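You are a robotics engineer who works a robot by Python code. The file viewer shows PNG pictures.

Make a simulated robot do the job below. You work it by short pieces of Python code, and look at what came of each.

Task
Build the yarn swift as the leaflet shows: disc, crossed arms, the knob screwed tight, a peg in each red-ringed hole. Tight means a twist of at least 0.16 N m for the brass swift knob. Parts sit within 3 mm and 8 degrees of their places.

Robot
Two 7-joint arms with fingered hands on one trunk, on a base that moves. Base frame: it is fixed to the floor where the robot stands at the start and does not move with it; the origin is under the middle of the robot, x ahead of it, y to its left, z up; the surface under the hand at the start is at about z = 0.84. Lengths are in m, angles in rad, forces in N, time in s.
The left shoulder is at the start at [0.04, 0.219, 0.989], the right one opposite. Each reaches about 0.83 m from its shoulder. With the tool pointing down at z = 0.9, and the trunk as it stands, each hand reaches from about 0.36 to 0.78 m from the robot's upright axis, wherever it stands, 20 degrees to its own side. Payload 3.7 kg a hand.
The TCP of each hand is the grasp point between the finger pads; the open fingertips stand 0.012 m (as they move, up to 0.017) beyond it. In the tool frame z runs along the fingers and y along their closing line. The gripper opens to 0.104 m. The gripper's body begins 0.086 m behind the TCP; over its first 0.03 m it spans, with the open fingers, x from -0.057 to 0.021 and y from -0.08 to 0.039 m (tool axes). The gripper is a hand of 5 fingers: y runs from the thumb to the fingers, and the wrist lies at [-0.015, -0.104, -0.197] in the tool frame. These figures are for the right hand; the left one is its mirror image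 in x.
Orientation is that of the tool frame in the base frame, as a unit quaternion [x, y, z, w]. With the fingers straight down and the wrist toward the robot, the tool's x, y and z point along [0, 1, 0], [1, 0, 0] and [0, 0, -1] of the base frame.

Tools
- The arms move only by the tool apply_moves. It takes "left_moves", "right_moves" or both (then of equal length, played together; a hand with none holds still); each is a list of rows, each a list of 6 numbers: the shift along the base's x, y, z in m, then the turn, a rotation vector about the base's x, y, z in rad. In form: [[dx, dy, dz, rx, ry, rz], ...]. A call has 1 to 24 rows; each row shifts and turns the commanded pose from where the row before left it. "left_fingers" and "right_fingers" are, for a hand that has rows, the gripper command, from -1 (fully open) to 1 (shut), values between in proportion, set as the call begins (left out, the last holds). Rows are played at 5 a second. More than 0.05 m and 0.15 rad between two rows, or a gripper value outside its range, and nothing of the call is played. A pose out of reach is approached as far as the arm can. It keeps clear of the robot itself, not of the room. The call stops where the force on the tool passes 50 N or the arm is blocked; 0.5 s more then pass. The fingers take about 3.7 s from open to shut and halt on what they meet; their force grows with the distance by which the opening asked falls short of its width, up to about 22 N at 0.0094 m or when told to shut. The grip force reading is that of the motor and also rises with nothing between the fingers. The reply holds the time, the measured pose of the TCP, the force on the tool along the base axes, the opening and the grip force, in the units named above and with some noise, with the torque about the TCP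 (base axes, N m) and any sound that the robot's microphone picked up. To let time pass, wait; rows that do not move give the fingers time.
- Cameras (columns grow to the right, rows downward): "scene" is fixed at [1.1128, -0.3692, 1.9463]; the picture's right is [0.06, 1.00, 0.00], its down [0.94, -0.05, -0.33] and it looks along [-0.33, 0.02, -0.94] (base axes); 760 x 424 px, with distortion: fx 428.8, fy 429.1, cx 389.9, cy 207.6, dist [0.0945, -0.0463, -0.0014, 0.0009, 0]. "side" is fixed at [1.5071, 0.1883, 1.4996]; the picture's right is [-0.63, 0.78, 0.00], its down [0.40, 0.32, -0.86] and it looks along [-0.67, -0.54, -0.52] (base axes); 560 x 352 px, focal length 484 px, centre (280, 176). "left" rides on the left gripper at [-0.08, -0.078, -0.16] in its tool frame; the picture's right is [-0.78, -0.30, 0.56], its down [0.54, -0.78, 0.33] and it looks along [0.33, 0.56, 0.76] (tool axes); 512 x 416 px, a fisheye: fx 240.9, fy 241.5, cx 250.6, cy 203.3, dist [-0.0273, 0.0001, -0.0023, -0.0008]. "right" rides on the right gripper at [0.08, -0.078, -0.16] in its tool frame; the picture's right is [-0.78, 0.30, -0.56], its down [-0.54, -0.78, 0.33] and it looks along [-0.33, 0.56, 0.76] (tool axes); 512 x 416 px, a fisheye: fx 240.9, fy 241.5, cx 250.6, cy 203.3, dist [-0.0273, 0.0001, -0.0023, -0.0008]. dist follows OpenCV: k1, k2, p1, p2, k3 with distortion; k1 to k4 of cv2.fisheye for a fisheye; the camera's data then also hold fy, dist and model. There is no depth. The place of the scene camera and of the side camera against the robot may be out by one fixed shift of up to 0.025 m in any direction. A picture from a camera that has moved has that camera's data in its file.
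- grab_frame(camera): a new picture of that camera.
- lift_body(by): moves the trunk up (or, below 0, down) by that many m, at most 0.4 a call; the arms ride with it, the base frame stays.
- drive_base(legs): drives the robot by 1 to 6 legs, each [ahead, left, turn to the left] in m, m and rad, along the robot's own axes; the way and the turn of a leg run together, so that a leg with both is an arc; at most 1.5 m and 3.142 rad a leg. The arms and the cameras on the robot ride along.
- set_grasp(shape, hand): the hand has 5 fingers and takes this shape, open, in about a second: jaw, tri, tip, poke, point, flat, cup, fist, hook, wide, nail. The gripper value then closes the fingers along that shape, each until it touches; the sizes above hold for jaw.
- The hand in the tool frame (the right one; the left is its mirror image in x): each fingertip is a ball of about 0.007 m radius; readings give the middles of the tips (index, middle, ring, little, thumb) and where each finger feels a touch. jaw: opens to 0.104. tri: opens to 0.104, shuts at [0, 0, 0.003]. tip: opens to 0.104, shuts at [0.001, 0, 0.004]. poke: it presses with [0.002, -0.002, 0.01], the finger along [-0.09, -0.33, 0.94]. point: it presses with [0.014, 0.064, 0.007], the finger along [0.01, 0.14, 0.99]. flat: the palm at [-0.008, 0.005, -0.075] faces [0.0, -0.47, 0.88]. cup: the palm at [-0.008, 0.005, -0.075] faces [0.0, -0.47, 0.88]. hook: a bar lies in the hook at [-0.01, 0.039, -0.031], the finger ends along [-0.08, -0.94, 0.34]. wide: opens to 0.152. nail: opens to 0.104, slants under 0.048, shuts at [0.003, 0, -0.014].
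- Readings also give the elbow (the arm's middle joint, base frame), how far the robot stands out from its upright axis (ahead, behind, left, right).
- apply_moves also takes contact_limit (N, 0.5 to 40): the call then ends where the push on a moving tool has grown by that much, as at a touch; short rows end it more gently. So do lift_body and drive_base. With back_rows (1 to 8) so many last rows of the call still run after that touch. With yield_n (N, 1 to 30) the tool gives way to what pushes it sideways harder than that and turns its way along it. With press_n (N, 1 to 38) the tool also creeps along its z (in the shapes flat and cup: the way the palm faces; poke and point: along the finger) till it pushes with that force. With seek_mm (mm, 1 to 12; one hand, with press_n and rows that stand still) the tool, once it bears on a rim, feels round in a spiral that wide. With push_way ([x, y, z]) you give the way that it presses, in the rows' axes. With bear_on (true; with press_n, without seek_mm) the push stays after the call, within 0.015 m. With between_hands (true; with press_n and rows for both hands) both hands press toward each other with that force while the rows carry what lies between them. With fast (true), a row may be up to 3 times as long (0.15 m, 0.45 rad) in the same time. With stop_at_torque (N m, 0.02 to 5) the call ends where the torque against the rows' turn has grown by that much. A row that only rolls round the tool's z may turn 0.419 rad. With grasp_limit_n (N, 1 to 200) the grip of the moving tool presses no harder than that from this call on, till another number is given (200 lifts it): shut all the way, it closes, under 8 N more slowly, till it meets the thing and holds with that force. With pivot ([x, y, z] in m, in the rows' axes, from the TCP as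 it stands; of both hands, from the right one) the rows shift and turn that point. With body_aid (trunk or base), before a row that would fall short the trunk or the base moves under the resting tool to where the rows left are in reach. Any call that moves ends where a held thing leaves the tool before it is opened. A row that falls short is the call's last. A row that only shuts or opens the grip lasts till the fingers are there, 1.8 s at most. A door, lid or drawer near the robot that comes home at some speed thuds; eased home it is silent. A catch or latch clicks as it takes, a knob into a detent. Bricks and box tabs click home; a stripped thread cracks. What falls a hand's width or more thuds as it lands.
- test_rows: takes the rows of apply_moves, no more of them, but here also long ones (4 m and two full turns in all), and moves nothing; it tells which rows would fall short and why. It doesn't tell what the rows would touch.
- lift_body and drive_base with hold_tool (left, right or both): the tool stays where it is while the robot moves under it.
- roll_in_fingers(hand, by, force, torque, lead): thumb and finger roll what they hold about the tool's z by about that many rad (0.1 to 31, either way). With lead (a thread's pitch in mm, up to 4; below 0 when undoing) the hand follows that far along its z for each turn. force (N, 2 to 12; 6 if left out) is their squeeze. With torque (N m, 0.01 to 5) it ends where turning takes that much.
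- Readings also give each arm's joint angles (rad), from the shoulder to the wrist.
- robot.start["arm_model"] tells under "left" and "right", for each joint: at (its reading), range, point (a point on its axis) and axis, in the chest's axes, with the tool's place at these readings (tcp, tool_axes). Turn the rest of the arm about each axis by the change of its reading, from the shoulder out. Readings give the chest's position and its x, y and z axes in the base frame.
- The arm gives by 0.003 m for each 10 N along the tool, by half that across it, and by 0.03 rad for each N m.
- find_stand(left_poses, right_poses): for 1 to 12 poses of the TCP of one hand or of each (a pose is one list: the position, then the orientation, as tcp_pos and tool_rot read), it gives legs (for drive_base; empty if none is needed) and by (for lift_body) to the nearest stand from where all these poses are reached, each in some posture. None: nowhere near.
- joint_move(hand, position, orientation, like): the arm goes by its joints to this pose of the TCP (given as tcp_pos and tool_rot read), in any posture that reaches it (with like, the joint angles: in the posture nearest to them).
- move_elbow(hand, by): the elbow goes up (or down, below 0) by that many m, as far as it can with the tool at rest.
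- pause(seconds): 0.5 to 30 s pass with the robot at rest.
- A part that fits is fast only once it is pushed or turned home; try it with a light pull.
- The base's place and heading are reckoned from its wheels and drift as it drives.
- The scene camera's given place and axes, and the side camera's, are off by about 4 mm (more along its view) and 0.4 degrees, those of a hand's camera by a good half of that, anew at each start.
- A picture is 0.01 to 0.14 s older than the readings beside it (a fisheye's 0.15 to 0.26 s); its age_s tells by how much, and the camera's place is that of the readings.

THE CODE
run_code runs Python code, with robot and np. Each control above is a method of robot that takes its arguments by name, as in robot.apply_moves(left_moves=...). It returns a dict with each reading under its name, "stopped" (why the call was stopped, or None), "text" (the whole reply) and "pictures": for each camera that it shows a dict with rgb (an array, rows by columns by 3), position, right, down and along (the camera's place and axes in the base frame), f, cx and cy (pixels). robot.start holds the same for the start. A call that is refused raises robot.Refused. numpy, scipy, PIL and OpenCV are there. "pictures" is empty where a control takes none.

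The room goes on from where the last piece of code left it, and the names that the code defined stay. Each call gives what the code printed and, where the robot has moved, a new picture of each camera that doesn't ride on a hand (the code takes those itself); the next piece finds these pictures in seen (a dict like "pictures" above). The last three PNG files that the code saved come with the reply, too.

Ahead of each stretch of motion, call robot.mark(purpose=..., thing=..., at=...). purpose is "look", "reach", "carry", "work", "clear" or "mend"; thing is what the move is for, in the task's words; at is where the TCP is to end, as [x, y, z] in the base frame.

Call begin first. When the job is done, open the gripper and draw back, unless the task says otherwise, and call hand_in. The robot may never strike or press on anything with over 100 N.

Request:
begin()

```text
The code runs in /workdir/runs/start0.
t: 0.0
left_tcp_pos: [0.4229, -0.0547, 1.1296]
left_tool_rot: [0.706, 0.708, 0.0, -0.001]
left_wrist_force: [-0.6, 0.0, 0.0]
left_wrist_torque: [-0.04, -0.01, -0.01]
left_grip_width: 0.1037
left_grip_force: 0.0
left_shape: jaw
left_fingertips: [[-0.0057, 0.0581, 0.0032], [0.011, 0.0586, 0.0043], [0.0283, 0.0598, -0.0001], [0.0426, 0.0579, -0.0189], [0.0004, -0.0592, 0.0023]]
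left_joint angles: [2.133, 0.017, -1.087, 1.314, 1.351, -2.011, 1.229]
left_elbow: [0.3054, 0.2081, 1.1672]
right_tcp_pos: [0.4065, -0.379, 1.1147]
right_tool_rot: [0.708, 0.707, 0.0, 0.0]
right_wrist_force: [-0.4, -0.5, -1.4]
right_wrist_torque: [0.0, -0.03, -0.01]
right_grip_width: 0.104
right_grip_force: 0.1
right_shape: jaw
right_fingertips: [[0.006, 0.0574, 0.0027], [-0.0108, 0.0582, 0.0046], [-0.0284, 0.0598, -0.0008], [-0.0432, 0.0569, -0.0195], [-0.0002, -0.0592, 0.0014]]
right_joint angles: [2.007, 1.094, -0.944, 1.611, -1.66, 2.011, -2.676]
right_elbow: [0.1782, -0.4956, 1.0705]
trunk travel left (down, up): [-0.226, 0.246]
robot x, y, heading: [-0.0018, -0.0, -0.005]
stands out: [0.499, 0.428, 0.281, 0.568]
chest position: [0.0009, -0.002, 0.9882]
chest axes: [[1.0, 0.0, -0.001], [0.0, 1.0, 0.0021], [0.001, -0.0021, 1.0]]
at 0 s; pictures: scene, side
```

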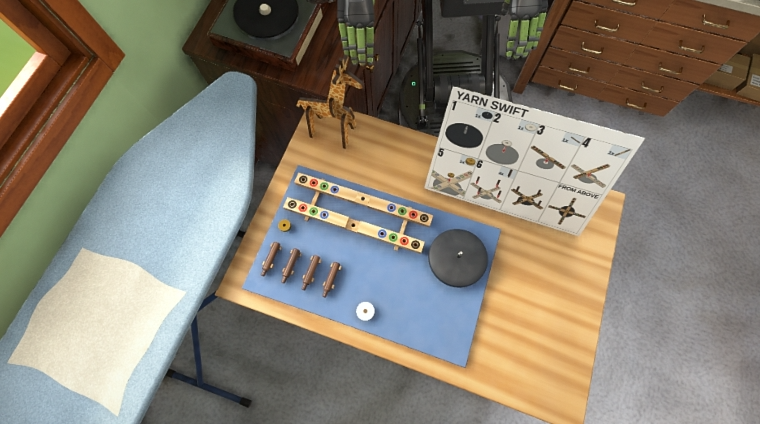

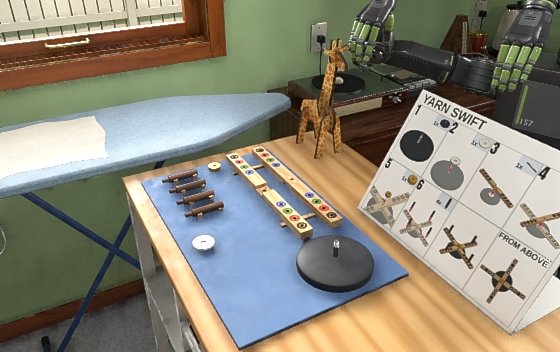

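```python
from PIL import Image
import cv2
print(robot.start.keys())
P=robot.start['pictures']
for k,v in P.items():
    print(k,{a:b for a,b in v.items() if a!='rgb'})
def crop(pic,box,s,name):
    im=Image.fromarray(pic['rgb'] if isinstance(pic,dict) else pic).crop(box)
    im=im.resize((int(im.width*s),int(im.height*s)),Image.LANCZOS); im.save(name)
crop(P['scene'],(415,75,655,245),5,'a.png')
crop(P['side'],(350,80,560,340),5,'b.png')
crop(P['scene'],(230,150,510,380),5,'c.png')
print(robot.start['arm_model'])
```

```text
dict_keys(['stopped', 'text', 't', 'left_tcp_pos', 'left_tool_rot', 'left_wrist_force', 'left_wrist_torque', 'left_grip_width', 'left_grip_force', 'left_shape', 'left_fingertips', 'left_joint angles', 'left_elbow', 'right_tcp_pos', 'right_tool_rot', 'right_wrist_force', 'right_wrist_torque', 'right_grip_width', 'right_grip_force', 'right_shape', 'right_fingertips', 'right_joint angles', 'right_elbow', 'trunk travel left (down, up)', 'robot x, y, heading', 'stands out', 'chest position', 'chest axes', 'pictures', 'arm_model'])
scene {'position': array([ 1.1128, -0.3692,  1.9463]), 'right': array([0.0573, 0.9984, 0.    ]), 'down': array([ 0.9414, -0.054 , -0.3328]), 'along': array([-0.3323,  0.0191, -0.943 ]), 'f': 428.8, 'cx': 389.9, 'cy': 207.6, 'fy': 429.1, 'dist': array([ 0.0945, -0.0463, -0.0014,  0.0009,  0.    ]), 'model': 'radial', 'age_s': 0.02}
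right {'position': array([ 0.3318, -0.2983,  1.2748]), 'right': array([ 0.295 , -0.7762,  0.5572]), 'down': array([-0.7772, -0.5342, -0.3327]), 'along': array([ 0.5559, -0.3349, -0.7608]), 'f': 240.9, 'cx': 250.6, 'cy': 203.3, 'fy': 241.5, 'dist': array([-0.0273,  0.0001, -0.0023, -0.0008]), 'model': 'fisheye', 'age_s': 0.174}
left {'position': array([ 0.3443, -0.1357,  1.2882]), 'right': array([-0.2969, -0.7756, -0.557 ]), 'down': array([-0.7777,  0.5349, -0.3303]), 'along': array([ 0.5542,  0.3351, -0.762 ]), 'f': 240.9, 'cx': 250.6, 'cy': 203.3, 'fy': 241.5, 'dist': array([-0.0273,  0.0001, -0.0023, -0.0008]), 'model': 'fisheye', 'age_s': 0.187}
side {'position': array([1.5071, 0.1883, 1.4996]), 'right': array([-0.6257,  0.78  ,  0.    ]), 'down': array([ 0.4034,  0.3236, -0.8559]), 'along': array([-0.6676, -0.5356, -0.5171]), 'f': 483.6, 'cx': 280.0, 'cy': 176.0, 'age_s': 0.044}
{'left': {'at': [2.13244, 0.01745, -1.08682, 1.31423, 1.35054, -2.01044, 1.22854], 'range': [[-1.15192, 2.96706], [-0.40143, 2.56563], [-2.56563, 2.56563], [0.03491, 2.51327], [-2.86234, 2.86234], [-2.00713, 2.00713], [-3.00197, 3.00197]], 'point': [[0.039, 0.1527, 0.0003], [0.039, 0.2212, 0.0002], [0.1195, 0.223, 0.0509], [0.3026, 0.2094, 0.1774], [0.3189, 0.1346, 0.2349], [0.3164, -0.0348, 0.3396], [0.3495, -0.0349, 0.2957]], 'axis': [[0.0, -1.0, 0.0021], [-0.5334, 0.0018, 0.8459], [-0.8457, -0.0186, -0.5333], [0.4791, -0.4667, -0.7434], [0.0127, 0.8505, -0.5258], [-0.7519, -0.3385, -0.5658], [-0.6019, 0.0021, 0.7986]], 'slides': [False, False, False, False, False, False, False], 'tcp': [0.4209, -0.0504, 0.1424], 'tool_axes': [[-0.0012, 1.0, -0.0036], [1.0, 0.0012, 0.0001], [0.0001, -0.0036, -1.0]]}, 'right': {'at': [2.00695, 1.09467, -0.94492, 1.61146, -1.65946, 2.01149, -2.67542], 'range':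 [[-1.15192, 2.96706], [-0.40143, 2.56563], [-2.56563, 2.56563], [0.03491, 2.51327], [-2.86234, 2.86234], [-2.00713, 2.00713], [-3.00197, 3.00197]], 'point': [[0.039, -0.1486, 0.0009], [0.039, -0.2171, 0.0011], [0.0785, -0.3016, 0.0197], [0.1788, -0.4914, 0.0799], [0.2238, -0.4705, 0.1619], [0.3009, -0.3891, 0.3264], [0.3341, -0.3893, 0.2826]], 'axis': [[0.0, -1.0, 0.0021], [0.4233, -0.0019, -0.906], [0.4153, -0.8883, 0.1959], [-0.8148, -0.2675, 0.5144], [0.3874, 0.409, 0.8263], [-0.3576, 0.8927, -0.2743], [0.6034, -0.0033, -0.7975]], 'slides': [False, False, False, False, False, False, False], 'tcp': [0.4057, -0.3749, 0.1293], 'tool_axes': [[0.001, 1.0, -0.0034], [1.0, -0.001, 0.0019], [0.0019, -0.0034, -1.0]]}}
at 0 s; pictures: a.png, b.png, c.png
```

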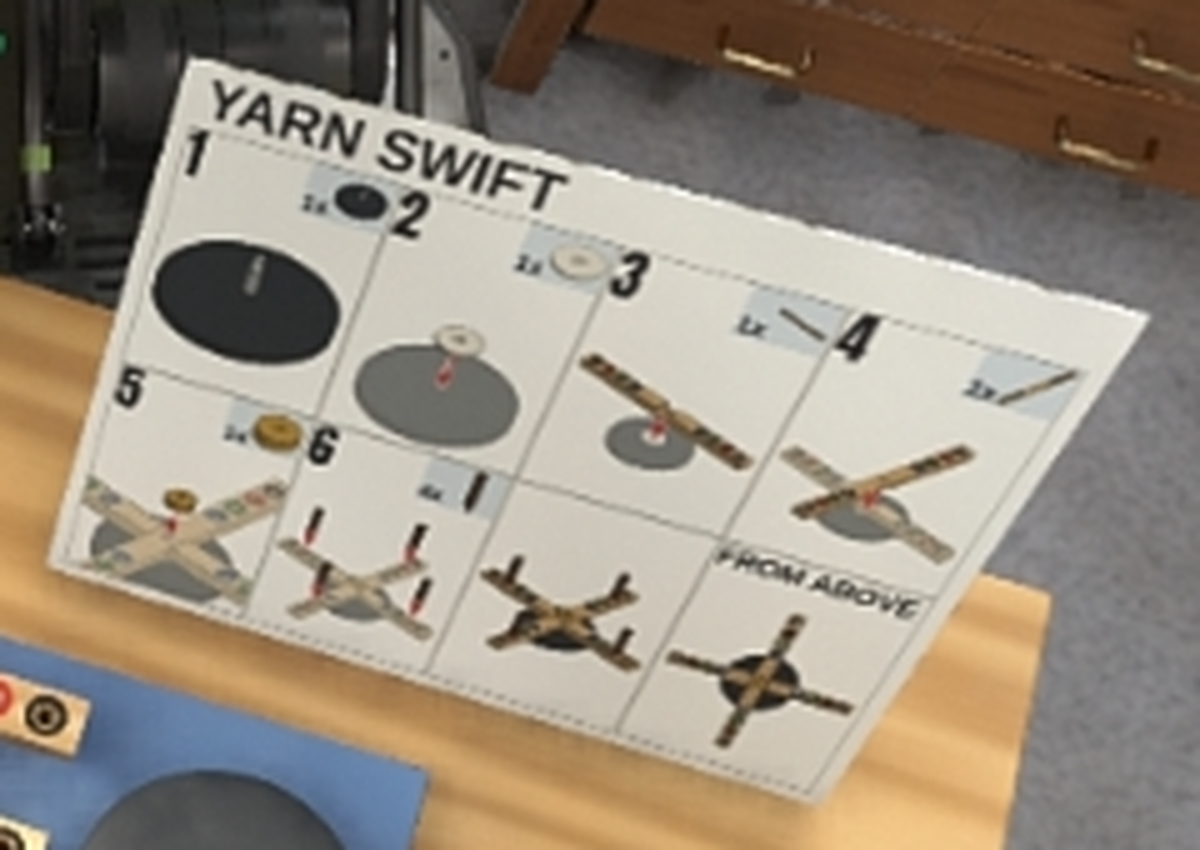

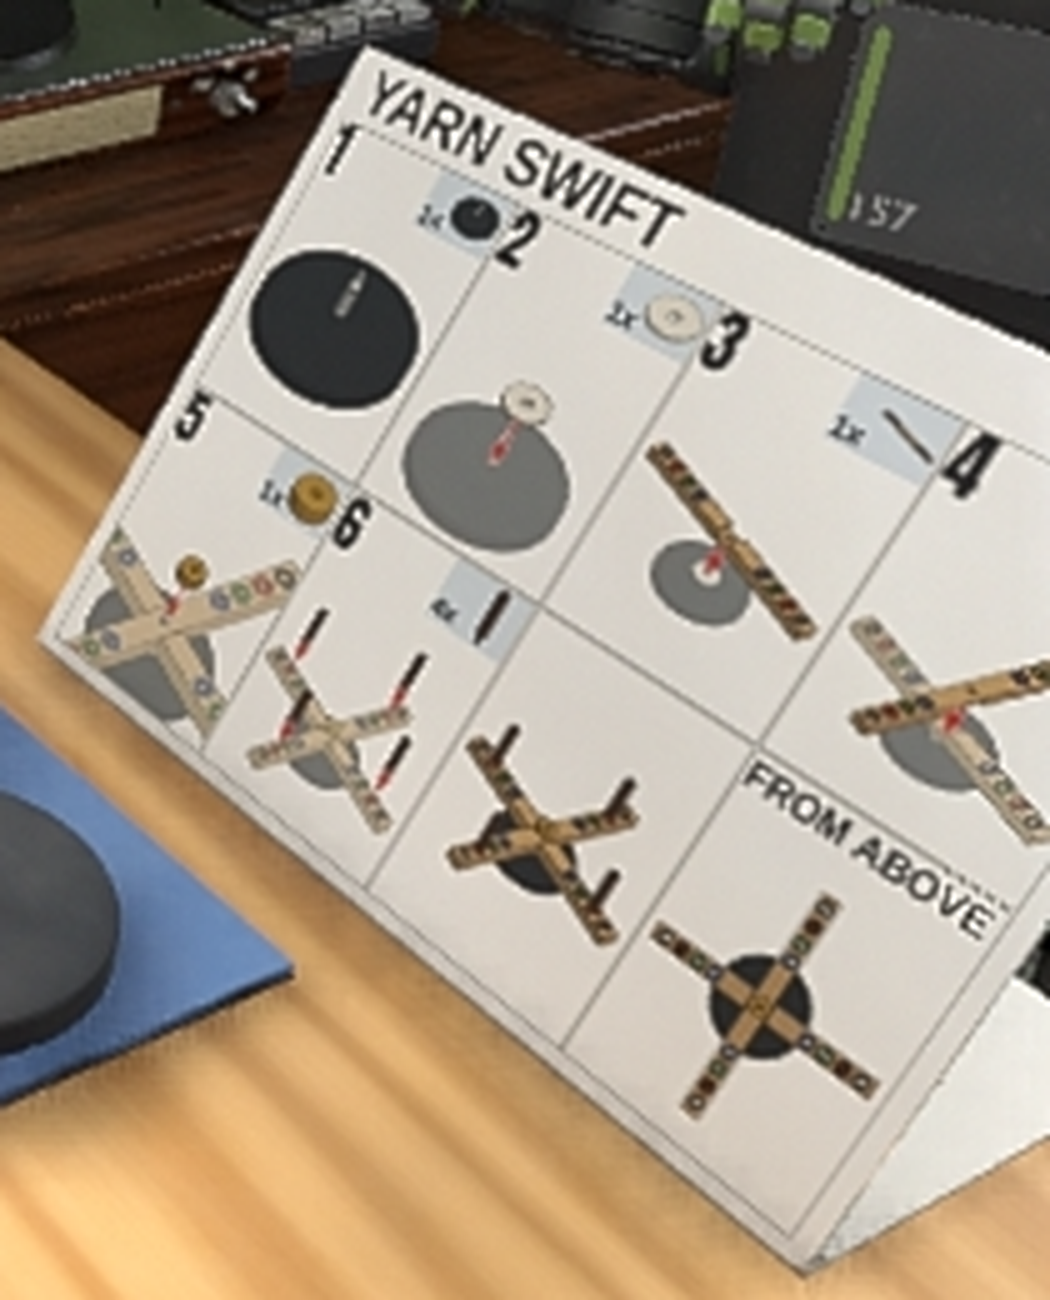

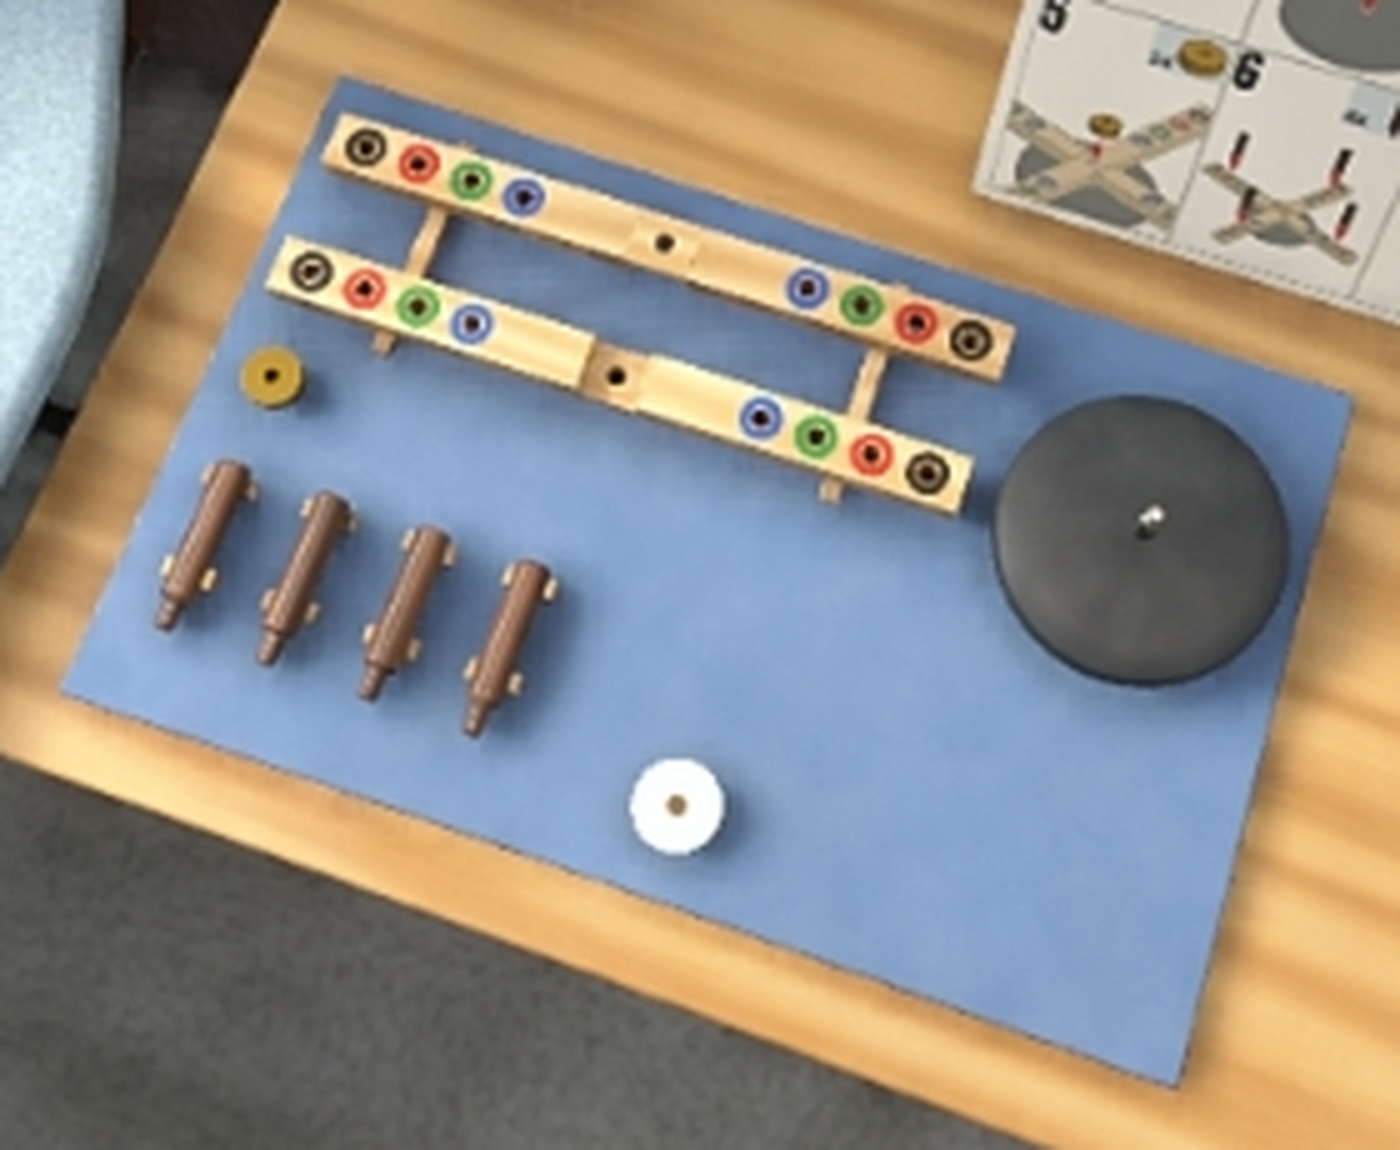

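```python
crop(P['side'],(130,130,420,350),5,'a.png')
crop(P['left'],(0,0,512,416),2.5,'b.png')
crop(P['right'],(0,0,512,416),2.5,'c.png')
```

```text
at 0 s; pictures: a.png, b.png, c.png
```

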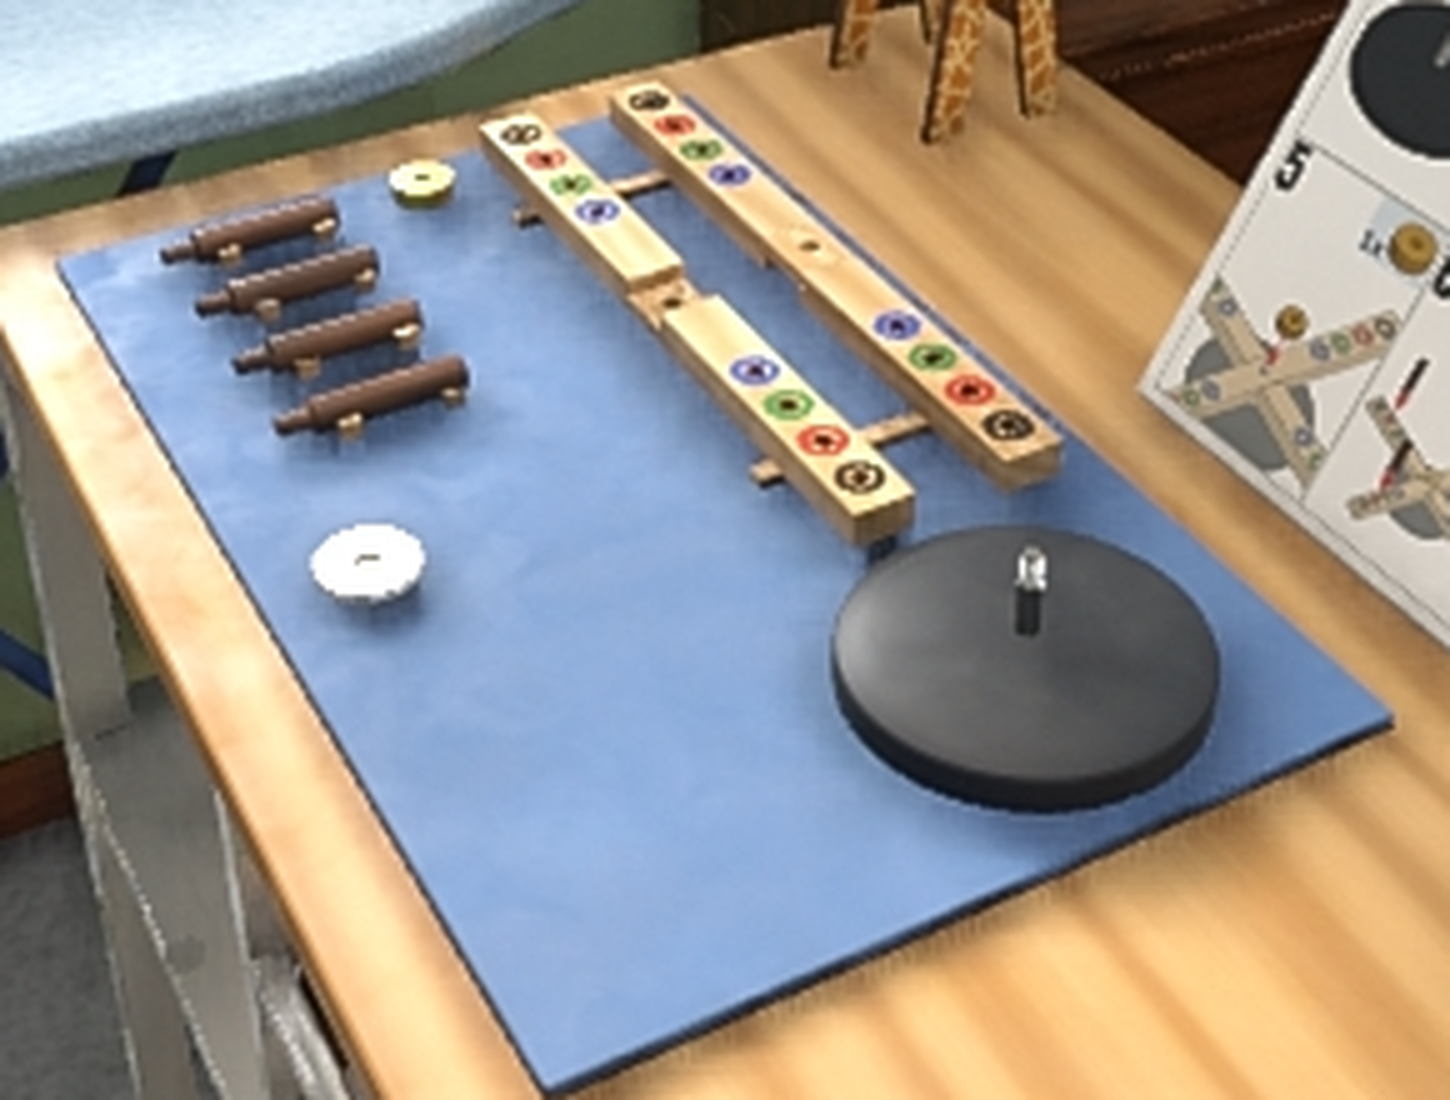

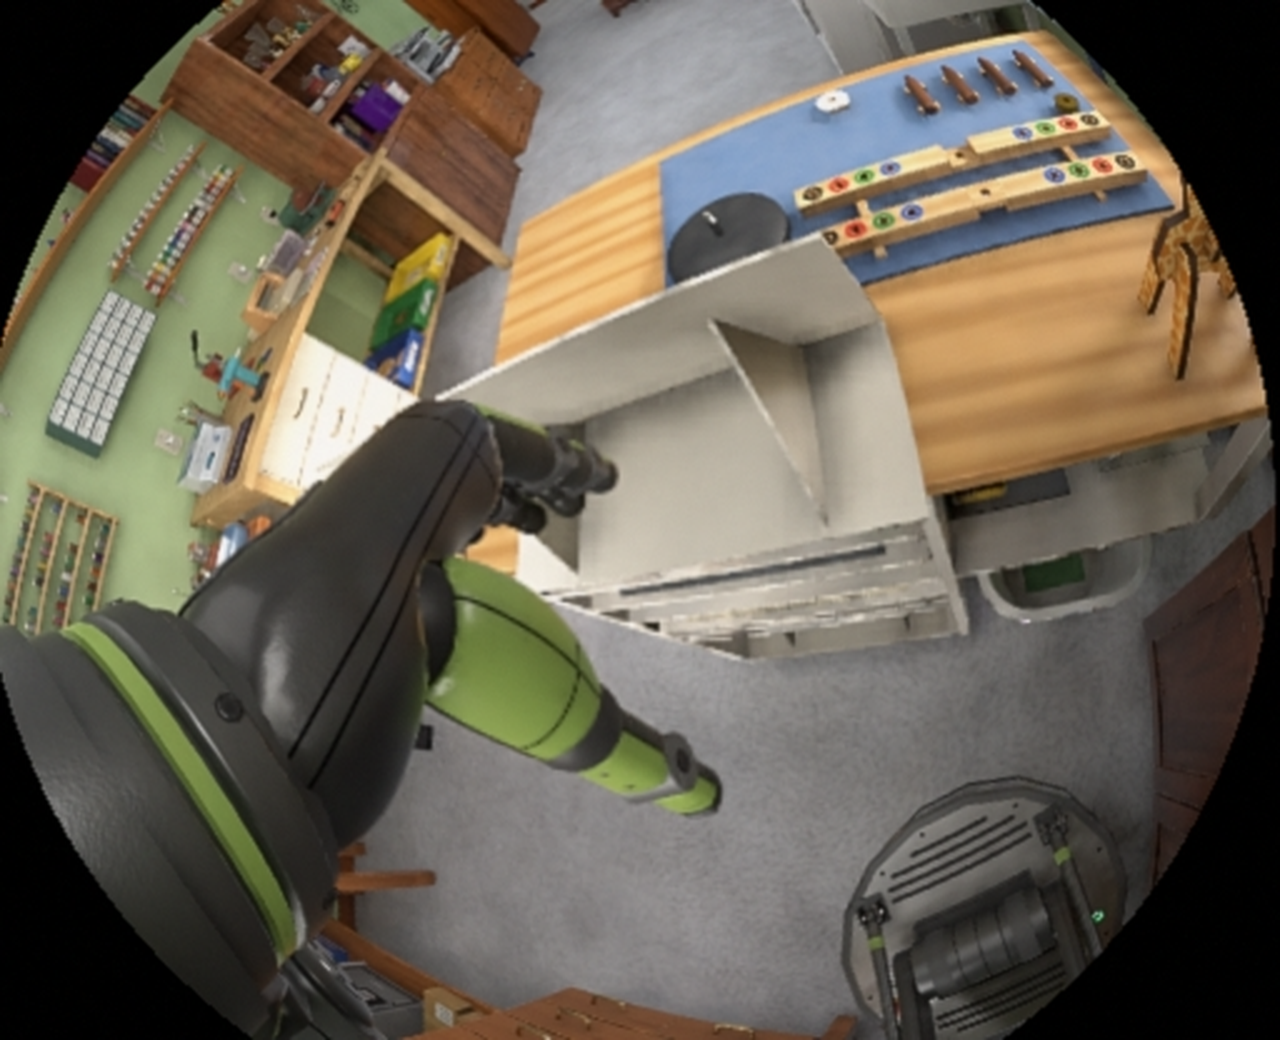

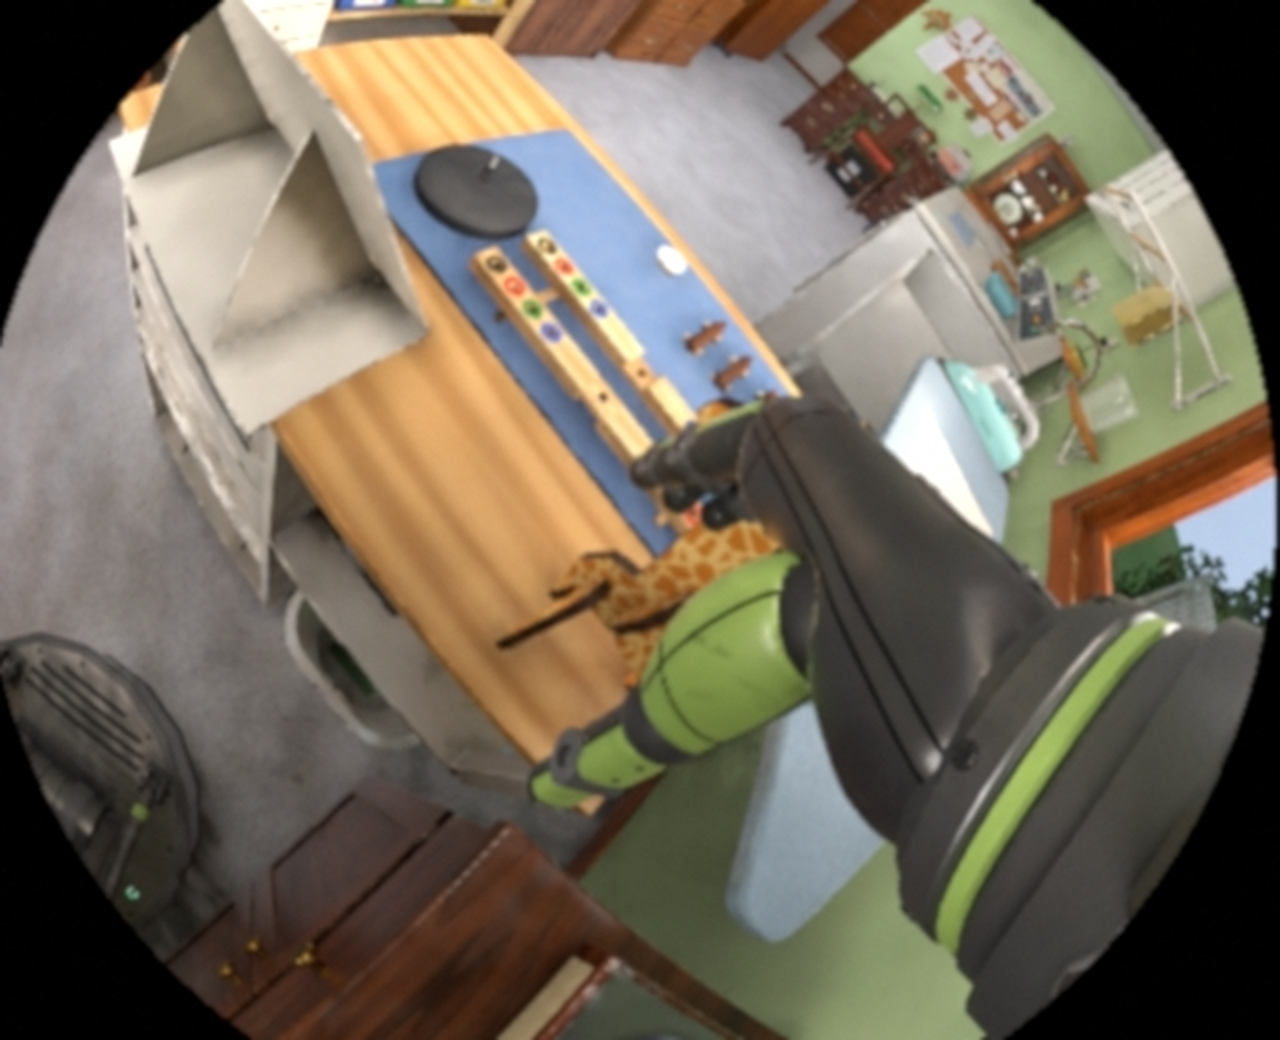

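```python
from scipy.spatial.transform import Rotation as Rot, Slerp
from scipy.optimize import least_squares
from PIL import ImageDraw
np.set_printoptions(precision=4,suppress=True,linewidth=160)
def camR(p):
    M=np.array([p['right'],p['down'],p['along']],float)
    U,_,Vt=np.linalg.svd(M); return U@Vt
def proj(p,X):
    X=np.atleast_2d(np.array(X,float)); c=(X-p['position'])@camR(p).T
    fx=p['f']; fy=p.get('fy',fx); m=p.get('model')
    if m=='fisheye':
        r=np.hypot(c[:,0],c[:,1]); th=np.arctan2(r,c[:,2]); k=p['dist']
        td=th*(1+k[0]*th**2+k[1]*th**4+k[2]*th**6+k[3]*th**8)
        x=td*c[:,0]/np.maximum(r,1e-12); y=td*c[:,1]/np.maximum(r,1e-12)
    else:
        x=c[:,0]/c[:,2]; y=c[:,1]/c[:,2]
        if m=='radial':
            k1,k2,p1,p2,k3=p['dist']; r2=x*x+y*y; g=1+k1*r2+k2*r2**2+k3*r2**3
            x,y=x*g+2*p1*x*y+p2*(r2+2*x*x), y*g+p1*(r2+2*y*y)+2*p2*x*y
    return np.stack([fx*x+p['cx'],fy*y+p['cy']],1)
def ray(p,uv):
    fx=p['f']; fy=p.get('fy',fx); m=p.get('model')
    x=(uv[0]-p['cx'])/fx; y=(uv[1]-p['cy'])/fy
    if m=='fisheye':
        td=np.hypot(x,y); th=td; k=p['dist']
        for _ in range(30): th=td/(1+k[0]*th**2+k[1]*th**4+k[2]*th**6+k[3]*th**8)
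        d=np.array([np.sin(th)*x/td,np.sin(th)*y/td,np.cos(th)])
    else:
        if m=='radial':
            K=np.array([[fx,0,p['cx']],[0,fy,p['cy']],[0,0,1]])
            x,y=cv2.undistortPoints(np.array([[uv]],float),K,np.array(p['dist']))[0,0]
        d=np.array([x,y,1.]); d/=np.linalg.norm(d)
    return camR(p).T@d
def onz(p,uv,z):
    d=ray(p,uv); o=np.array(p['position']); return o+d*(z-o[2])/d[2]
def tri(obs):
    A=np.zeros((3,3)); b=np.zeros(3)
    for p,uv in obs:
        d=ray(p,uv); M=np.eye(3)-np.outer(d,d); A+=M; b+=M@p['position']
    X=np.linalg.solve(A,b)
    return X,[np.round(proj(p,X)[0]-uv,1) for p,uv in obs]
# crop coords -> pixel (pixel centres at integers)
def cc(x,y,x0,y0,s): return np.array([x0+x/s-0.5,y0+y/s-0.5])
S=lambda x,y:cc(x,y,230,150,5)
D=lambda x,y:cc(x,y,130,130,5)
H=lambda x,y:cc(x,y,0,0,2.5)
pts={
'posttop':dict(scene=S(1155,513),side=D(1032,550),left=H(707,213),right=H(495,159)),
'postbase':dict(scene=S(1144,531),side=D(1027,630),left=H(718,232),right=H(484,179)),
'disc':dict(scene=S(677,805),side=D(368,560),left=H(832,99),right=H(673,259)),
'knob':dict(scene=S(271,375),side=D(422,178),left=H(1067,100)),
'A_k1':dict(scene=S(928,472),side=D(860,477),left=H(812,193),right=H(546,245)),
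'A_r1':dict(scene=S(871,454),side=D(823,440),left=H(838,185),right=H(564,266)),
'A_b1':dict(scene=S(761,418),side=D(755,371),left=H(890,169),right=H(599,309)),
'A_c':dict(scene=S(616,376),side=D(672,301),left=H(959,155),right=H(642,373)),
'A_b2':dict(scene=S(471,323),side=D(597,211),left=H(1022,133)),
'A_r2':dict(scene=S(364,289),side=D(545,158),left=H(1068,124)),
'A_k2':dict(scene=S(311,271),side=D(520,133),left=H(1089,120)),
'B_k1':dict(scene=S(970,341),side=D(1007,426),right=H(497,264)),
'B_r1':dict(scene=S(916,323),side=D(969,390),left=H(855,229),right=H(514,286)),
'B_b1':dict(scene=S(807,288),side=D(897,326),left=H(911,212),right=H(551,331)),
'B_c':dict(scene=S(664,243),side=D(808,246),left=H(986,191),right=H(603,397)),
'B_b2':dict(scene=S(523,197),side=D(729,174),left=H(1055,175)),
'B_r2':dict(scene=S(418,164),side=D(675,124),left=H(1102,166)),
'B_k2':dict(scene=S(366,147),side=D(649,100),left=H(1125,162)),
'mat1':dict(scene=S(1352,398),side=D(1393,717)),
'mat2':dict(scene=S(1178,1085),side=D(549,1088),left=H(660,161),right=H(565,129)),
'mat3':dict(scene=S(61,690),side=D(57,262),left=H(1030,40)),
'mat4':dict(scene=S(339,75),left=H(1172,205),right=H(657,556)),
'leafTL':dict(scene=cc(192,59,415,75,5),side=cc(365,45,350,80,5),left=H(820,235),right=H(358,135)),
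'leafTR':dict(scene=cc(1148,317,415,75,5),left=H(436,397)),
'leafBL':dict(scene=cc(48,565,415,75,5),side=cc(38,637,350,80,5),left=H(880,318),right=H(428,328)),
'leafBR':dict(scene=cc(820,803,415,75,5),side=cc(805,1272,350,80,5)),
}
for k,o in pts.items():
    print(k,*tri([(P[c],uv) for c,uv in o.items()]))
```

```text
posttop [ 0.872  -0.1793  0.9138] [array([ 1. , -1.1]), array([2. , 2.6]), array([ 1.3, -1.3]), array([ 1.4, -0.2])]
postbase [ 0.8754 -0.1781  0.8803] [array([ 1.7, -0.2]), array([1.5, 1.3]), array([ 2. , -1.1]), array([ 0.8, -0.2])]
disc [ 0.9968 -0.4184  0.8674] [array([2.2, 0.3]), array([1.9, 2.2]), array([ 0.9, -1.3]), array([1.4, 0.7])]
knob [ 0.7669 -0.6227  0.8719] [array([1.5, 0.6]), array([0.7, 1.7]), array([ 1.5, -1.9])]
A_k1 [ 0.8396 -0.2838  0.8819] [array([ 2. , -0.1]), array([2. , 1.8]), array([ 1.4, -1.5]), array([1.6, 0.6])]
A_r1 [ 0.8285 -0.312   0.8815] [array([ 2.1, -0. ]), array([1.9, 1.9]), array([ 1.5, -1.8]), array([1.4, 0.6])]
A_b1 [ 0.8064 -0.3673  0.8812] [array([2.1, 0.1]), array([1.8, 2.1]), array([ 1.5, -2. ]), array([1.4, 0.7])]
A_c [ 0.7775 -0.4413  0.8734] [array([2.3, 0.2]), array([1.6, 2.3]), array([ 1.5, -2. ]), array([1.7, 0.8])]
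A_b2 [ 0.7479 -0.5169  0.8825] [array([1.7, 0.6]), array([0.9, 1.8]), array([ 1.9, -2.2])]
A_r2 [ 0.7258 -0.5728  0.8825] [array([1.6, 0.6]), array([0.9, 2. ]), array([ 1.8, -2.3])]
A_k2 [ 0.715  -0.6004  0.883 ] [array([1.6, 0.8]), array([1., 2.]), array([ 1.8, -2.3])]
B_k1 [ 0.7699 -0.2591  0.8828] [array([ 1. , -0.5]), array([0.8, 0.8]), array([1.9, 0.7])]
B_r1 [ 0.7589 -0.2843  0.8822] [array([ 1.8, -0.2]), array([1.6, 1.7]), array([ 1.7, -1.7]), array([1.4, 0.4])]
B_b1 [ 0.7373 -0.3391  0.8825] [array([2.2, 0.1]), array([1.6, 1.7]), array([ 1.6, -1.9]), array([1.6, 0.9])]
B_c [ 0.7081 -0.4135  0.8826] [array([2.1, 0.2]), array([1.5, 1.8]), array([ 1.1, -1.8]), array([2. , 1.2])]
B_b2 [ 0.6782 -0.4894  0.8827] [array([1.5, 0.4]), array([0.8, 1.7]), array([ 1.9, -2.2])]
B_r2 [ 0.6564 -0.5444  0.8828] [array([1.7, 0.5]), array([0.7, 1.9]), array([ 2. , -2.4])]
B_k2 [ 0.6451 -0.5723  0.883 ] [array([1.6, 0.5]), array([0.7, 1.9]), array([ 1.9, -2.3])]
mat1 [ 0.8038 -0.0599  0.8547] [array([ 0.4, -0.4]), array([-0.8,  0.2])]
mat2 [ 1.1347 -0.1886  0.8525] [array([ 1.6, -0.3]), array([3.1, 2.4]), array([ 0.8, -0.6]), array([1.7, 0.3])]
mat3 [ 0.9192 -0.7297  0.8539] [array([0.2, 0.2]), array([0.9, 1.4]), array([ 0.3, -1. ])]
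mat4 [ 0.5986 -0.5646  0.8619] [array([11.3,  2.3]), array([-4.9, -1.7]), array([12.2, 12.8])]
leafTL [ 0.5339 -0.1908  1.1131] [array([ 1. , -1.3]), array([1.4, 2.7]), array([ 3.6, -4.6]), array([ 1.2, -1.1])]
leafTR [0.7073 0.1373 1.0901] [array([-31.6,  12.2]), array([-28.1,   9.4])]
leafBL [ 0.6757 -0.245   0.8569] [array([ 2. , -0.2]), array([1.7, 1.3]), array([ 1.6, -2.2]), array([1.2, 1.1])]
leafBR [0.8304 0.14   0.852 ] [array([ 0.5, -0.4]), array([-0.9,  0.2])]
at 0 s; pictures: none, as the robot has not moved
```

```python
def adj(p,dp,dr):
    q=dict(p); R_=Rot.from_rotvec(dr).as_matrix(); M=camR(p)@R_.T
    q['position']=np.array(p['position'])+dp; q['right'],q['down'],q['along']=M; return q
use={k:v for k,v in pts.items() if k not in('mat4','leafTR','leafTL')}
names=list(use); cams=['scene','side','left','right']
X0=np.array([tri([(P[c],uv) for c,uv in use[k].items()])[0] for k in names])
def unpack(x):
    sh=x[:3]; C={}
    for i,c in enumerate(cams):
        d=x[3+6*i:9+6*i]; C[c]=adj(P[c],d[:3]+(sh if i<2 else 0),d[3:])
    return C,x[27:].reshape(-1,3)
def res(x):
    C,X=unpack(x); r=list(x[:3]/0.015)
    for i in range(4):
        d=x[3+6*i:9+6*i]; s=1 if i<2 else 0.6
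        r+=list(d[:3]/(0.003*s))+list(d[3:]/(0.005*s))
    for k,Xk in zip(names,X):
        for c,uv in use[k].items(): r+=list((proj(C[c],Xk)[0]-uv)/0.3)
    return np.array(r)
sol=least_squares(res,np.r_[np.zeros(27),X0.ravel()],loss='soft_l1')
C0,X=unpack(sol.x); print(sol.x[:3]); print(sol.x[3:27].reshape(4,6))
W=dict(zip(names,X))
for k in names: print(k,W[k],[np.round(proj(C0[c],W[k])[0]-uv,1) for c,uv in use[k].items()])
crop(P['scene'],(0,0,760,424),2,'a.png')
crop(P['side'],(0,0,560,352),2.5,'b.png')
```

```text
[ 0.0009  0.0072 -0.0092]
[[ 0.0012  0.0006  0.0019  0.0014 -0.0027 -0.0017]
 [-0.0012 -0.0003 -0.0025 -0.0013 -0.0025 -0.0003]
 [ 0.0012 -0.0002 -0.0001 -0.0009  0.0009  0.0019]
 [-0.0012  0.0001  0.0002  0.0032 -0.0008 -0.0012]]
posttop [ 0.8788 -0.1741  0.9084] [array([-0.7, -0.5]), array([0.1, 0.8]), array([-0.1,  0. ]), array([ 0.3, -0.4])]
postbase [ 0.882  -0.1727  0.8744] [array([0.1, 0.2]), array([-0.2, -0.3]), array([0.6, 0.3]), array([-0.4, -0.4])]
disc [ 1.0011 -0.4138  0.8624] [array([0.1, 0. ]), array([-0.1, -0.1]), array([0., 0.]), array([-0.1,  0.1])]
knob [ 0.7705 -0.6159  0.8661] [array([0., 0.]), array([-0.1, -0.1]), array([-0. ,  0.1])]
A_k1 [ 0.8454 -0.2791  0.8759] [array([0.1, 0.1]), array([ 0.1, -0.1]), array([-0. ,  0.1]), array([0.3, 0.1])]
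A_r1 [ 0.834  -0.3074  0.8756] [array([0.1, 0.1]), array([ 0., -0.]), array([ 0.1, -0.2]), array([-0.1,  0.1])]
A_b1 [ 0.8114 -0.3629  0.8753] [array([-0., -0.]), array([-0.,  0.]), array([ 0.1, -0.3]), array([-0.3, -0. ])]
A_c [ 0.7817 -0.4371  0.8674] [array([ 0. , -0.1]), array([-0.1,  0.1]), array([ 0.2, -0.1]), array([-0.1, -0.1])]
A_b2 [ 0.7519 -0.5107  0.8764] [array([0.1, 0.1]), array([ 0. , -0.1]), array([ 0.2, -0. ])]
A_r2 [ 0.7296 -0.5664  0.8766] [array([ 0., -0.]), array([0.1, 0.1]), array([ 0.1, -0.2])]
A_k2 [ 0.7186 -0.5939  0.8773] [array([0. , 0.1]), array([0.2, 0.1]), array([ 0.2, -0.2])]
B_k1 [ 0.7761 -0.2521  0.8751] [array([-0.1, -0. ]), array([-0.1, -0. ]), array([-0.2, -0.1])]
B_r1 [ 0.7646 -0.2796  0.8756] [array([-0.1, -0.1]), array([-0.,  0.]), array([0. , 0.1]), array([ 0. , -0.2])]
B_b1 [ 0.7424 -0.3347  0.8758] [array([0.1, 0.1]), array([-0.1, -0.1]), array([-0.1,  0. ]), array([-0. ,  0.2])]
B_c [ 0.7126 -0.4092  0.876 ] [array([-0.1, -0. ]), array([-0. , -0.1]), array([-0.5,  0.3]), array([0.1, 0.1])]
B_b2 [ 0.6823 -0.4832  0.8763] [array([-0.1, -0. ]), array([-0. , -0.1]), array([-0.2,  0.2])]
B_r2 [ 0.6602 -0.538   0.8766] [array([ 0.1, -0.1]), array([-0.1,  0.1]), array([ 0.1, -0.1])]
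B_k2 [ 0.6488 -0.5658  0.8769] [array([ 0. , -0.1]), array([-0. ,  0.1]), array([ 0. , -0.1])]
mat1 [ 0.8099 -0.0508  0.8471] [array([ 0.1, -0.2]), array([-0.1,  0. ])]
mat2 [ 1.1405 -0.184   0.8492] [array([-0.1,  0.1]), array([0.2, 0.1]), array([-0.1,  0. ]), array([0.9, 0. ])]
mat3 [ 0.9237 -0.72    0.8493] [array([-0.3,  0. ]), array([ 0.1, -0.1]), array([-1.4,  0.5])]
leafBL [ 0.6812 -0.2402  0.8487] [array([ 0., -0.]), array([0.2, 0.1]), array([-0.2, -0.2]), array([0.1, 0.7])]
leafBR [0.8375 0.1479 0.8456] [array([-0.,  0.]), array([ 0., -0.])]
at 0 s; pictures: a.png, b.png
```

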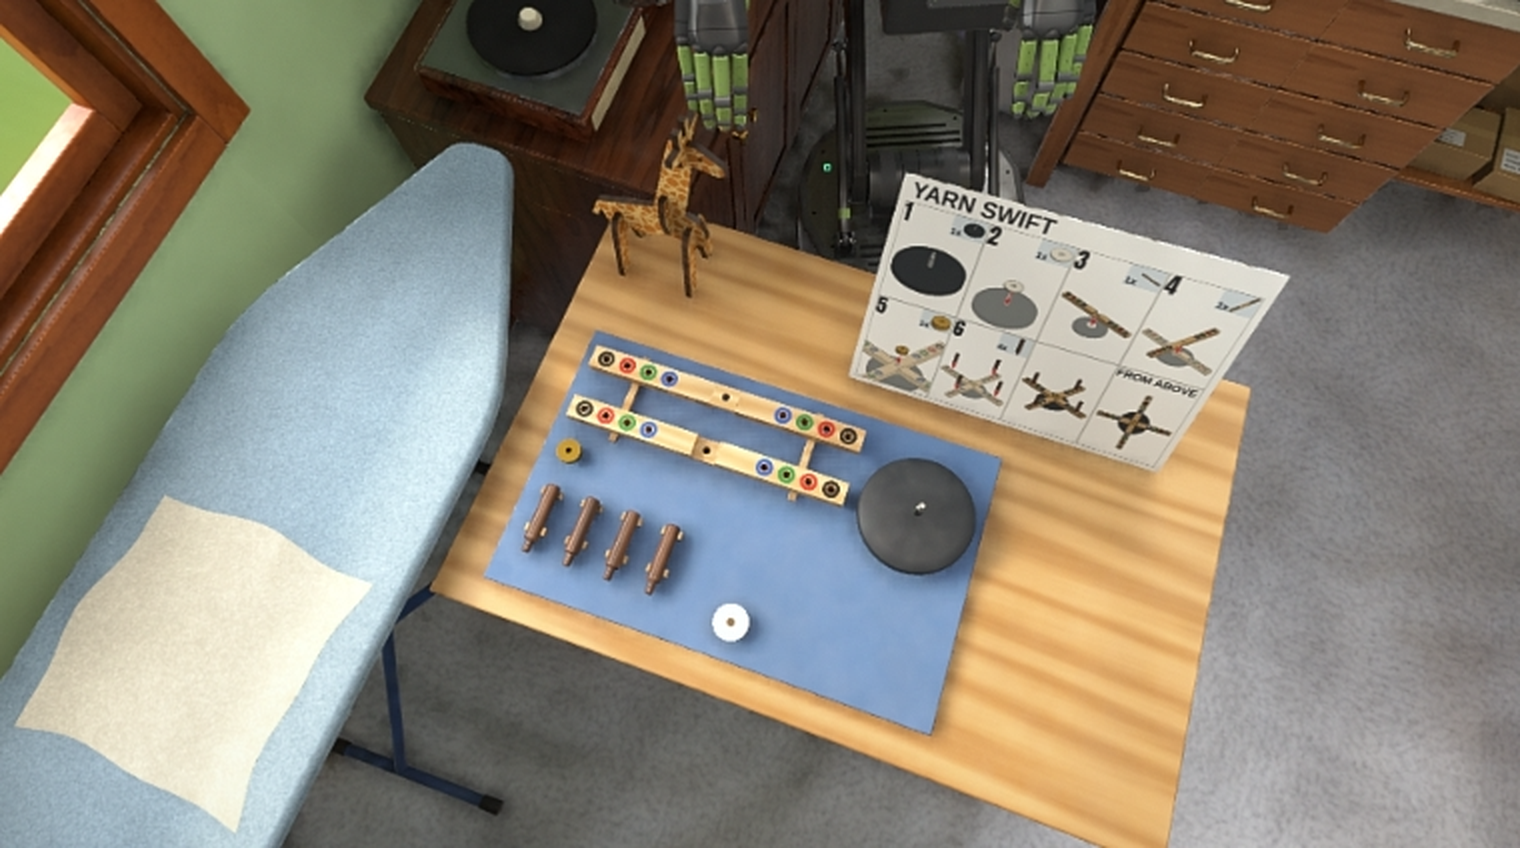

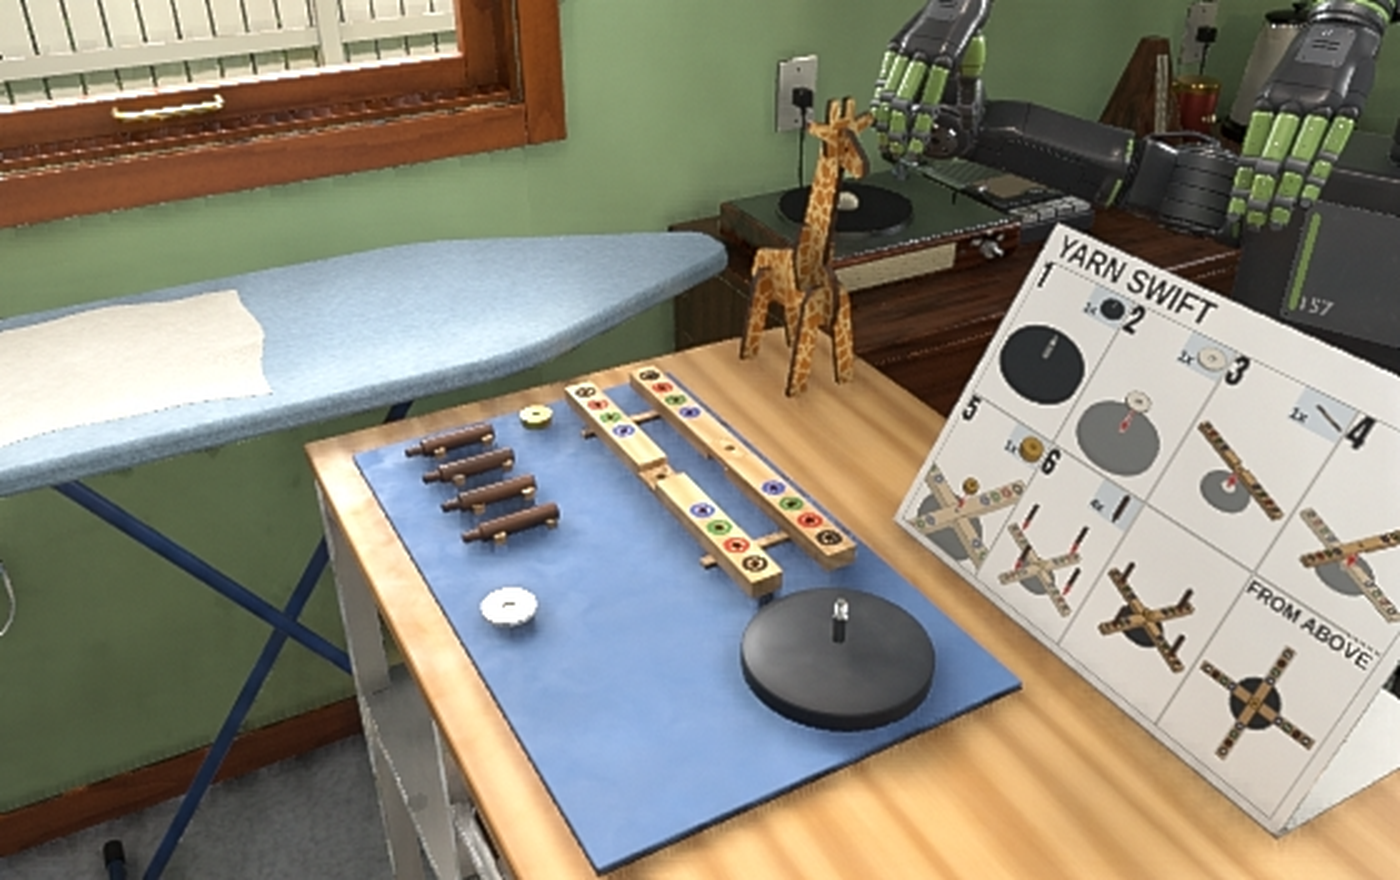

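```python
uu=(W['A_k1']-W['A_k2'])+(W['B_k1']-W['B_k2']); uu[2]=0; uu/=np.linalg.norm(uu); nn=np.array([uu[1],-uu[0],0]); zz=np.array([0,0,1.])
print(uu,nn,np.arctan2(nn[1],nn[0]))
T=lambda X:np.array([np.dot(X,nn),np.dot(X,uu),X[2]])
for k in names: print(k,T(W[k]))
S2=lambda x,y:cc(x,y,0,0,2)
for k,uv in dict(t1=(1250,383),t2=(432,590),t3=(850,268),t4=(735,230),t5=(1170,847),g1=(622,274),g2=(689,295),g3=(708,256)).items():
    X=onz(C0['scene'],S2(*uv),0.845); print(k,X,T(X))
X,e=tri([(C0['scene'],S2(692,115)),(C0['side'],H(845,100))]);print('giraffe top',X,T(X),e)
X,e=tri([(C0['scene'],S2(724,174)),(C0['side'],H(862,172))]);print('giraffe nose',X,T(X),e)
X,e=tri([(C0[c],uv) for c,uv in pts['leafTL'].items()]);print('leafTL',X,T(X),e)
X=onz(C0['scene'],pts['leafTR']['scene'],X[2]);print('leafTR',X,T(X))
X,e=tri([(C0['left'],H(928,518)),(C0['right'],H(245,434))]);print('leaf plate',X,T(X),e)
X,e=tri([(C0['left'],H(968,633)),(C0['right'],H(266,600))]);print('desk foot',X,T(X),e)
# floor orthoviews
def ortho(p,z,ext=(-0.8,2.2,-1.5,1.5),res=0.004):
    n_=np.arange(ext[1],ext[0],-res); u_=np.arange(ext[3],ext[2],-res)
    N,U=np.meshgrid(n_,u_,indexing='ij')
    X=N[...,None]*nn+U[...,None]*uu+z*zz
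    uv=proj(p,X.reshape(-1,3)); ok=((X.reshape(-1,3)-p['position'])@p['along'])/np.linalg.norm(X.reshape(-1,3)-p['position'],axis=1)>(0.3 if p.get('model')=='fisheye' else 0.68)
    uv[~ok]=-10; uv=uv.reshape(N.shape+(2,)).astype(np.float32)
    return cv2.remap(p['rgb'],uv[...,0],uv[...,1],cv2.INTER_CUBIC)
ims=[ortho(C0[c],0,res=0.005) for c in('scene','left','right')]
out=[]
for im in ims:
    im=im.copy()
    for v in np.arange(-0.5,2.2,0.5): cv2.line(im,(0,int((2.2-v)/0.005)),(600,int((2.2-v)/0.005)),(255,255,0) if v else (255,0,0),1)
    for v in np.arange(-1,1.5,0.5): cv2.line(im,(int((1.5-v)/0.005),0),(int((1.5-v)/0.005),600),(255,255,0) if v else (255,0,0),1)
    out.append(im)
Image.fromarray(np.hstack(out)).save('a.png')
```

```text
[0.3747 0.9271 0.    ] [ 0.9271 -0.3747  0.    ] -0.38408984998217377
posttop [0.88   0.1679 0.9084]
postbase [0.8825 0.1704 0.8744]
disc [ 1.0832 -0.0085  0.8624]
knob [ 0.9452 -0.2823  0.8661]
A_k1 [0.8884 0.058  0.8759]
A_r1 [0.8885 0.0275 0.8756]
A_b1 [ 0.8882 -0.0325  0.8753]
A_c [ 0.8885 -0.1123  0.8674]
A_b2 [ 0.8885 -0.1917  0.8764]
A_r2 [ 0.8887 -0.2517  0.8766]
A_k2 [ 0.8888 -0.2813  0.8773]
B_k1 [0.814  0.0571 0.8751]
B_r1 [0.8136 0.0273 0.8756]
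B_b1 [ 0.8138 -0.0321  0.8758]
B_c [ 0.814  -0.1124  0.876 ]
B_b2 [ 0.8137 -0.1923  0.8763]
B_r2 [ 0.8137 -0.2514  0.8766]
B_k2 [ 0.8136 -0.2815  0.8769]
mat1 [0.7699 0.2564 0.8471]
mat2 [1.1264 0.2567 0.8492]
mat3 [ 1.1262 -0.3214  0.8493]
leafBL [0.7216 0.0325 0.8487]
leafBR [0.7211 0.4509 0.8456]
t1 [0.7229 0.2922 0.845 ] [0.5607 0.5418 0.845 ]
t2 [ 0.936  -0.7835  0.845 ] [ 1.1614 -0.3757  0.845 ]
t3 [ 0.5141 -0.2248  0.845 ] [ 0.5609 -0.0158  0.845 ]
t4 [ 0.4426 -0.3867  0.845 ] [ 0.5553 -0.1926  0.845 ]
t5 [1.2687 0.0676 0.845 ] [1.1509 0.5381 0.845 ]
g1 [ 0.5053 -0.5504  0.845 ] [ 0.6747 -0.321   0.845 ]
g2 [ 0.5436 -0.4562  0.845 ] [ 0.675  -0.2192  0.845 ]
g3 [ 0.4829 -0.4273  0.845 ] [ 0.6079 -0.2152  0.845 ]
giraffe top [ 0.5046 -0.4236  1.1672] [ 0.6266 -0.2037  1.1672] [array([-2. ,  2.4]), array([ 2.6, -1.1])]
giraffe nose [ 0.5314 -0.39    1.1071] [ 0.6388 -0.1624  1.1071] [array([-0.,  0.]), array([ 0., -0.])]
leafTL [ 0.5409 -0.1852  1.1058] [0.5709 0.031  1.1058] [array([-0.8, -0.6]), array([0.1, 0.7]), array([-1.1, -0.1]), array([ 0.2, -0.4])]
leafTR [0.6996 0.2038 1.1058] [0.5723 0.4511 1.1058]
leaf plate [ 0.5032 -0.1703  0.8411] [0.5304 0.0306 0.8411] [array([-0., -0.]), array([-0.,  0.])]
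desk foot [ 0.5249 -0.1823  0.1231] [0.5549 0.0277 0.1231] [array([-0.5, -2. ]), array([-1.3,  1.5])]
at 0 s; pictures: a.png
```

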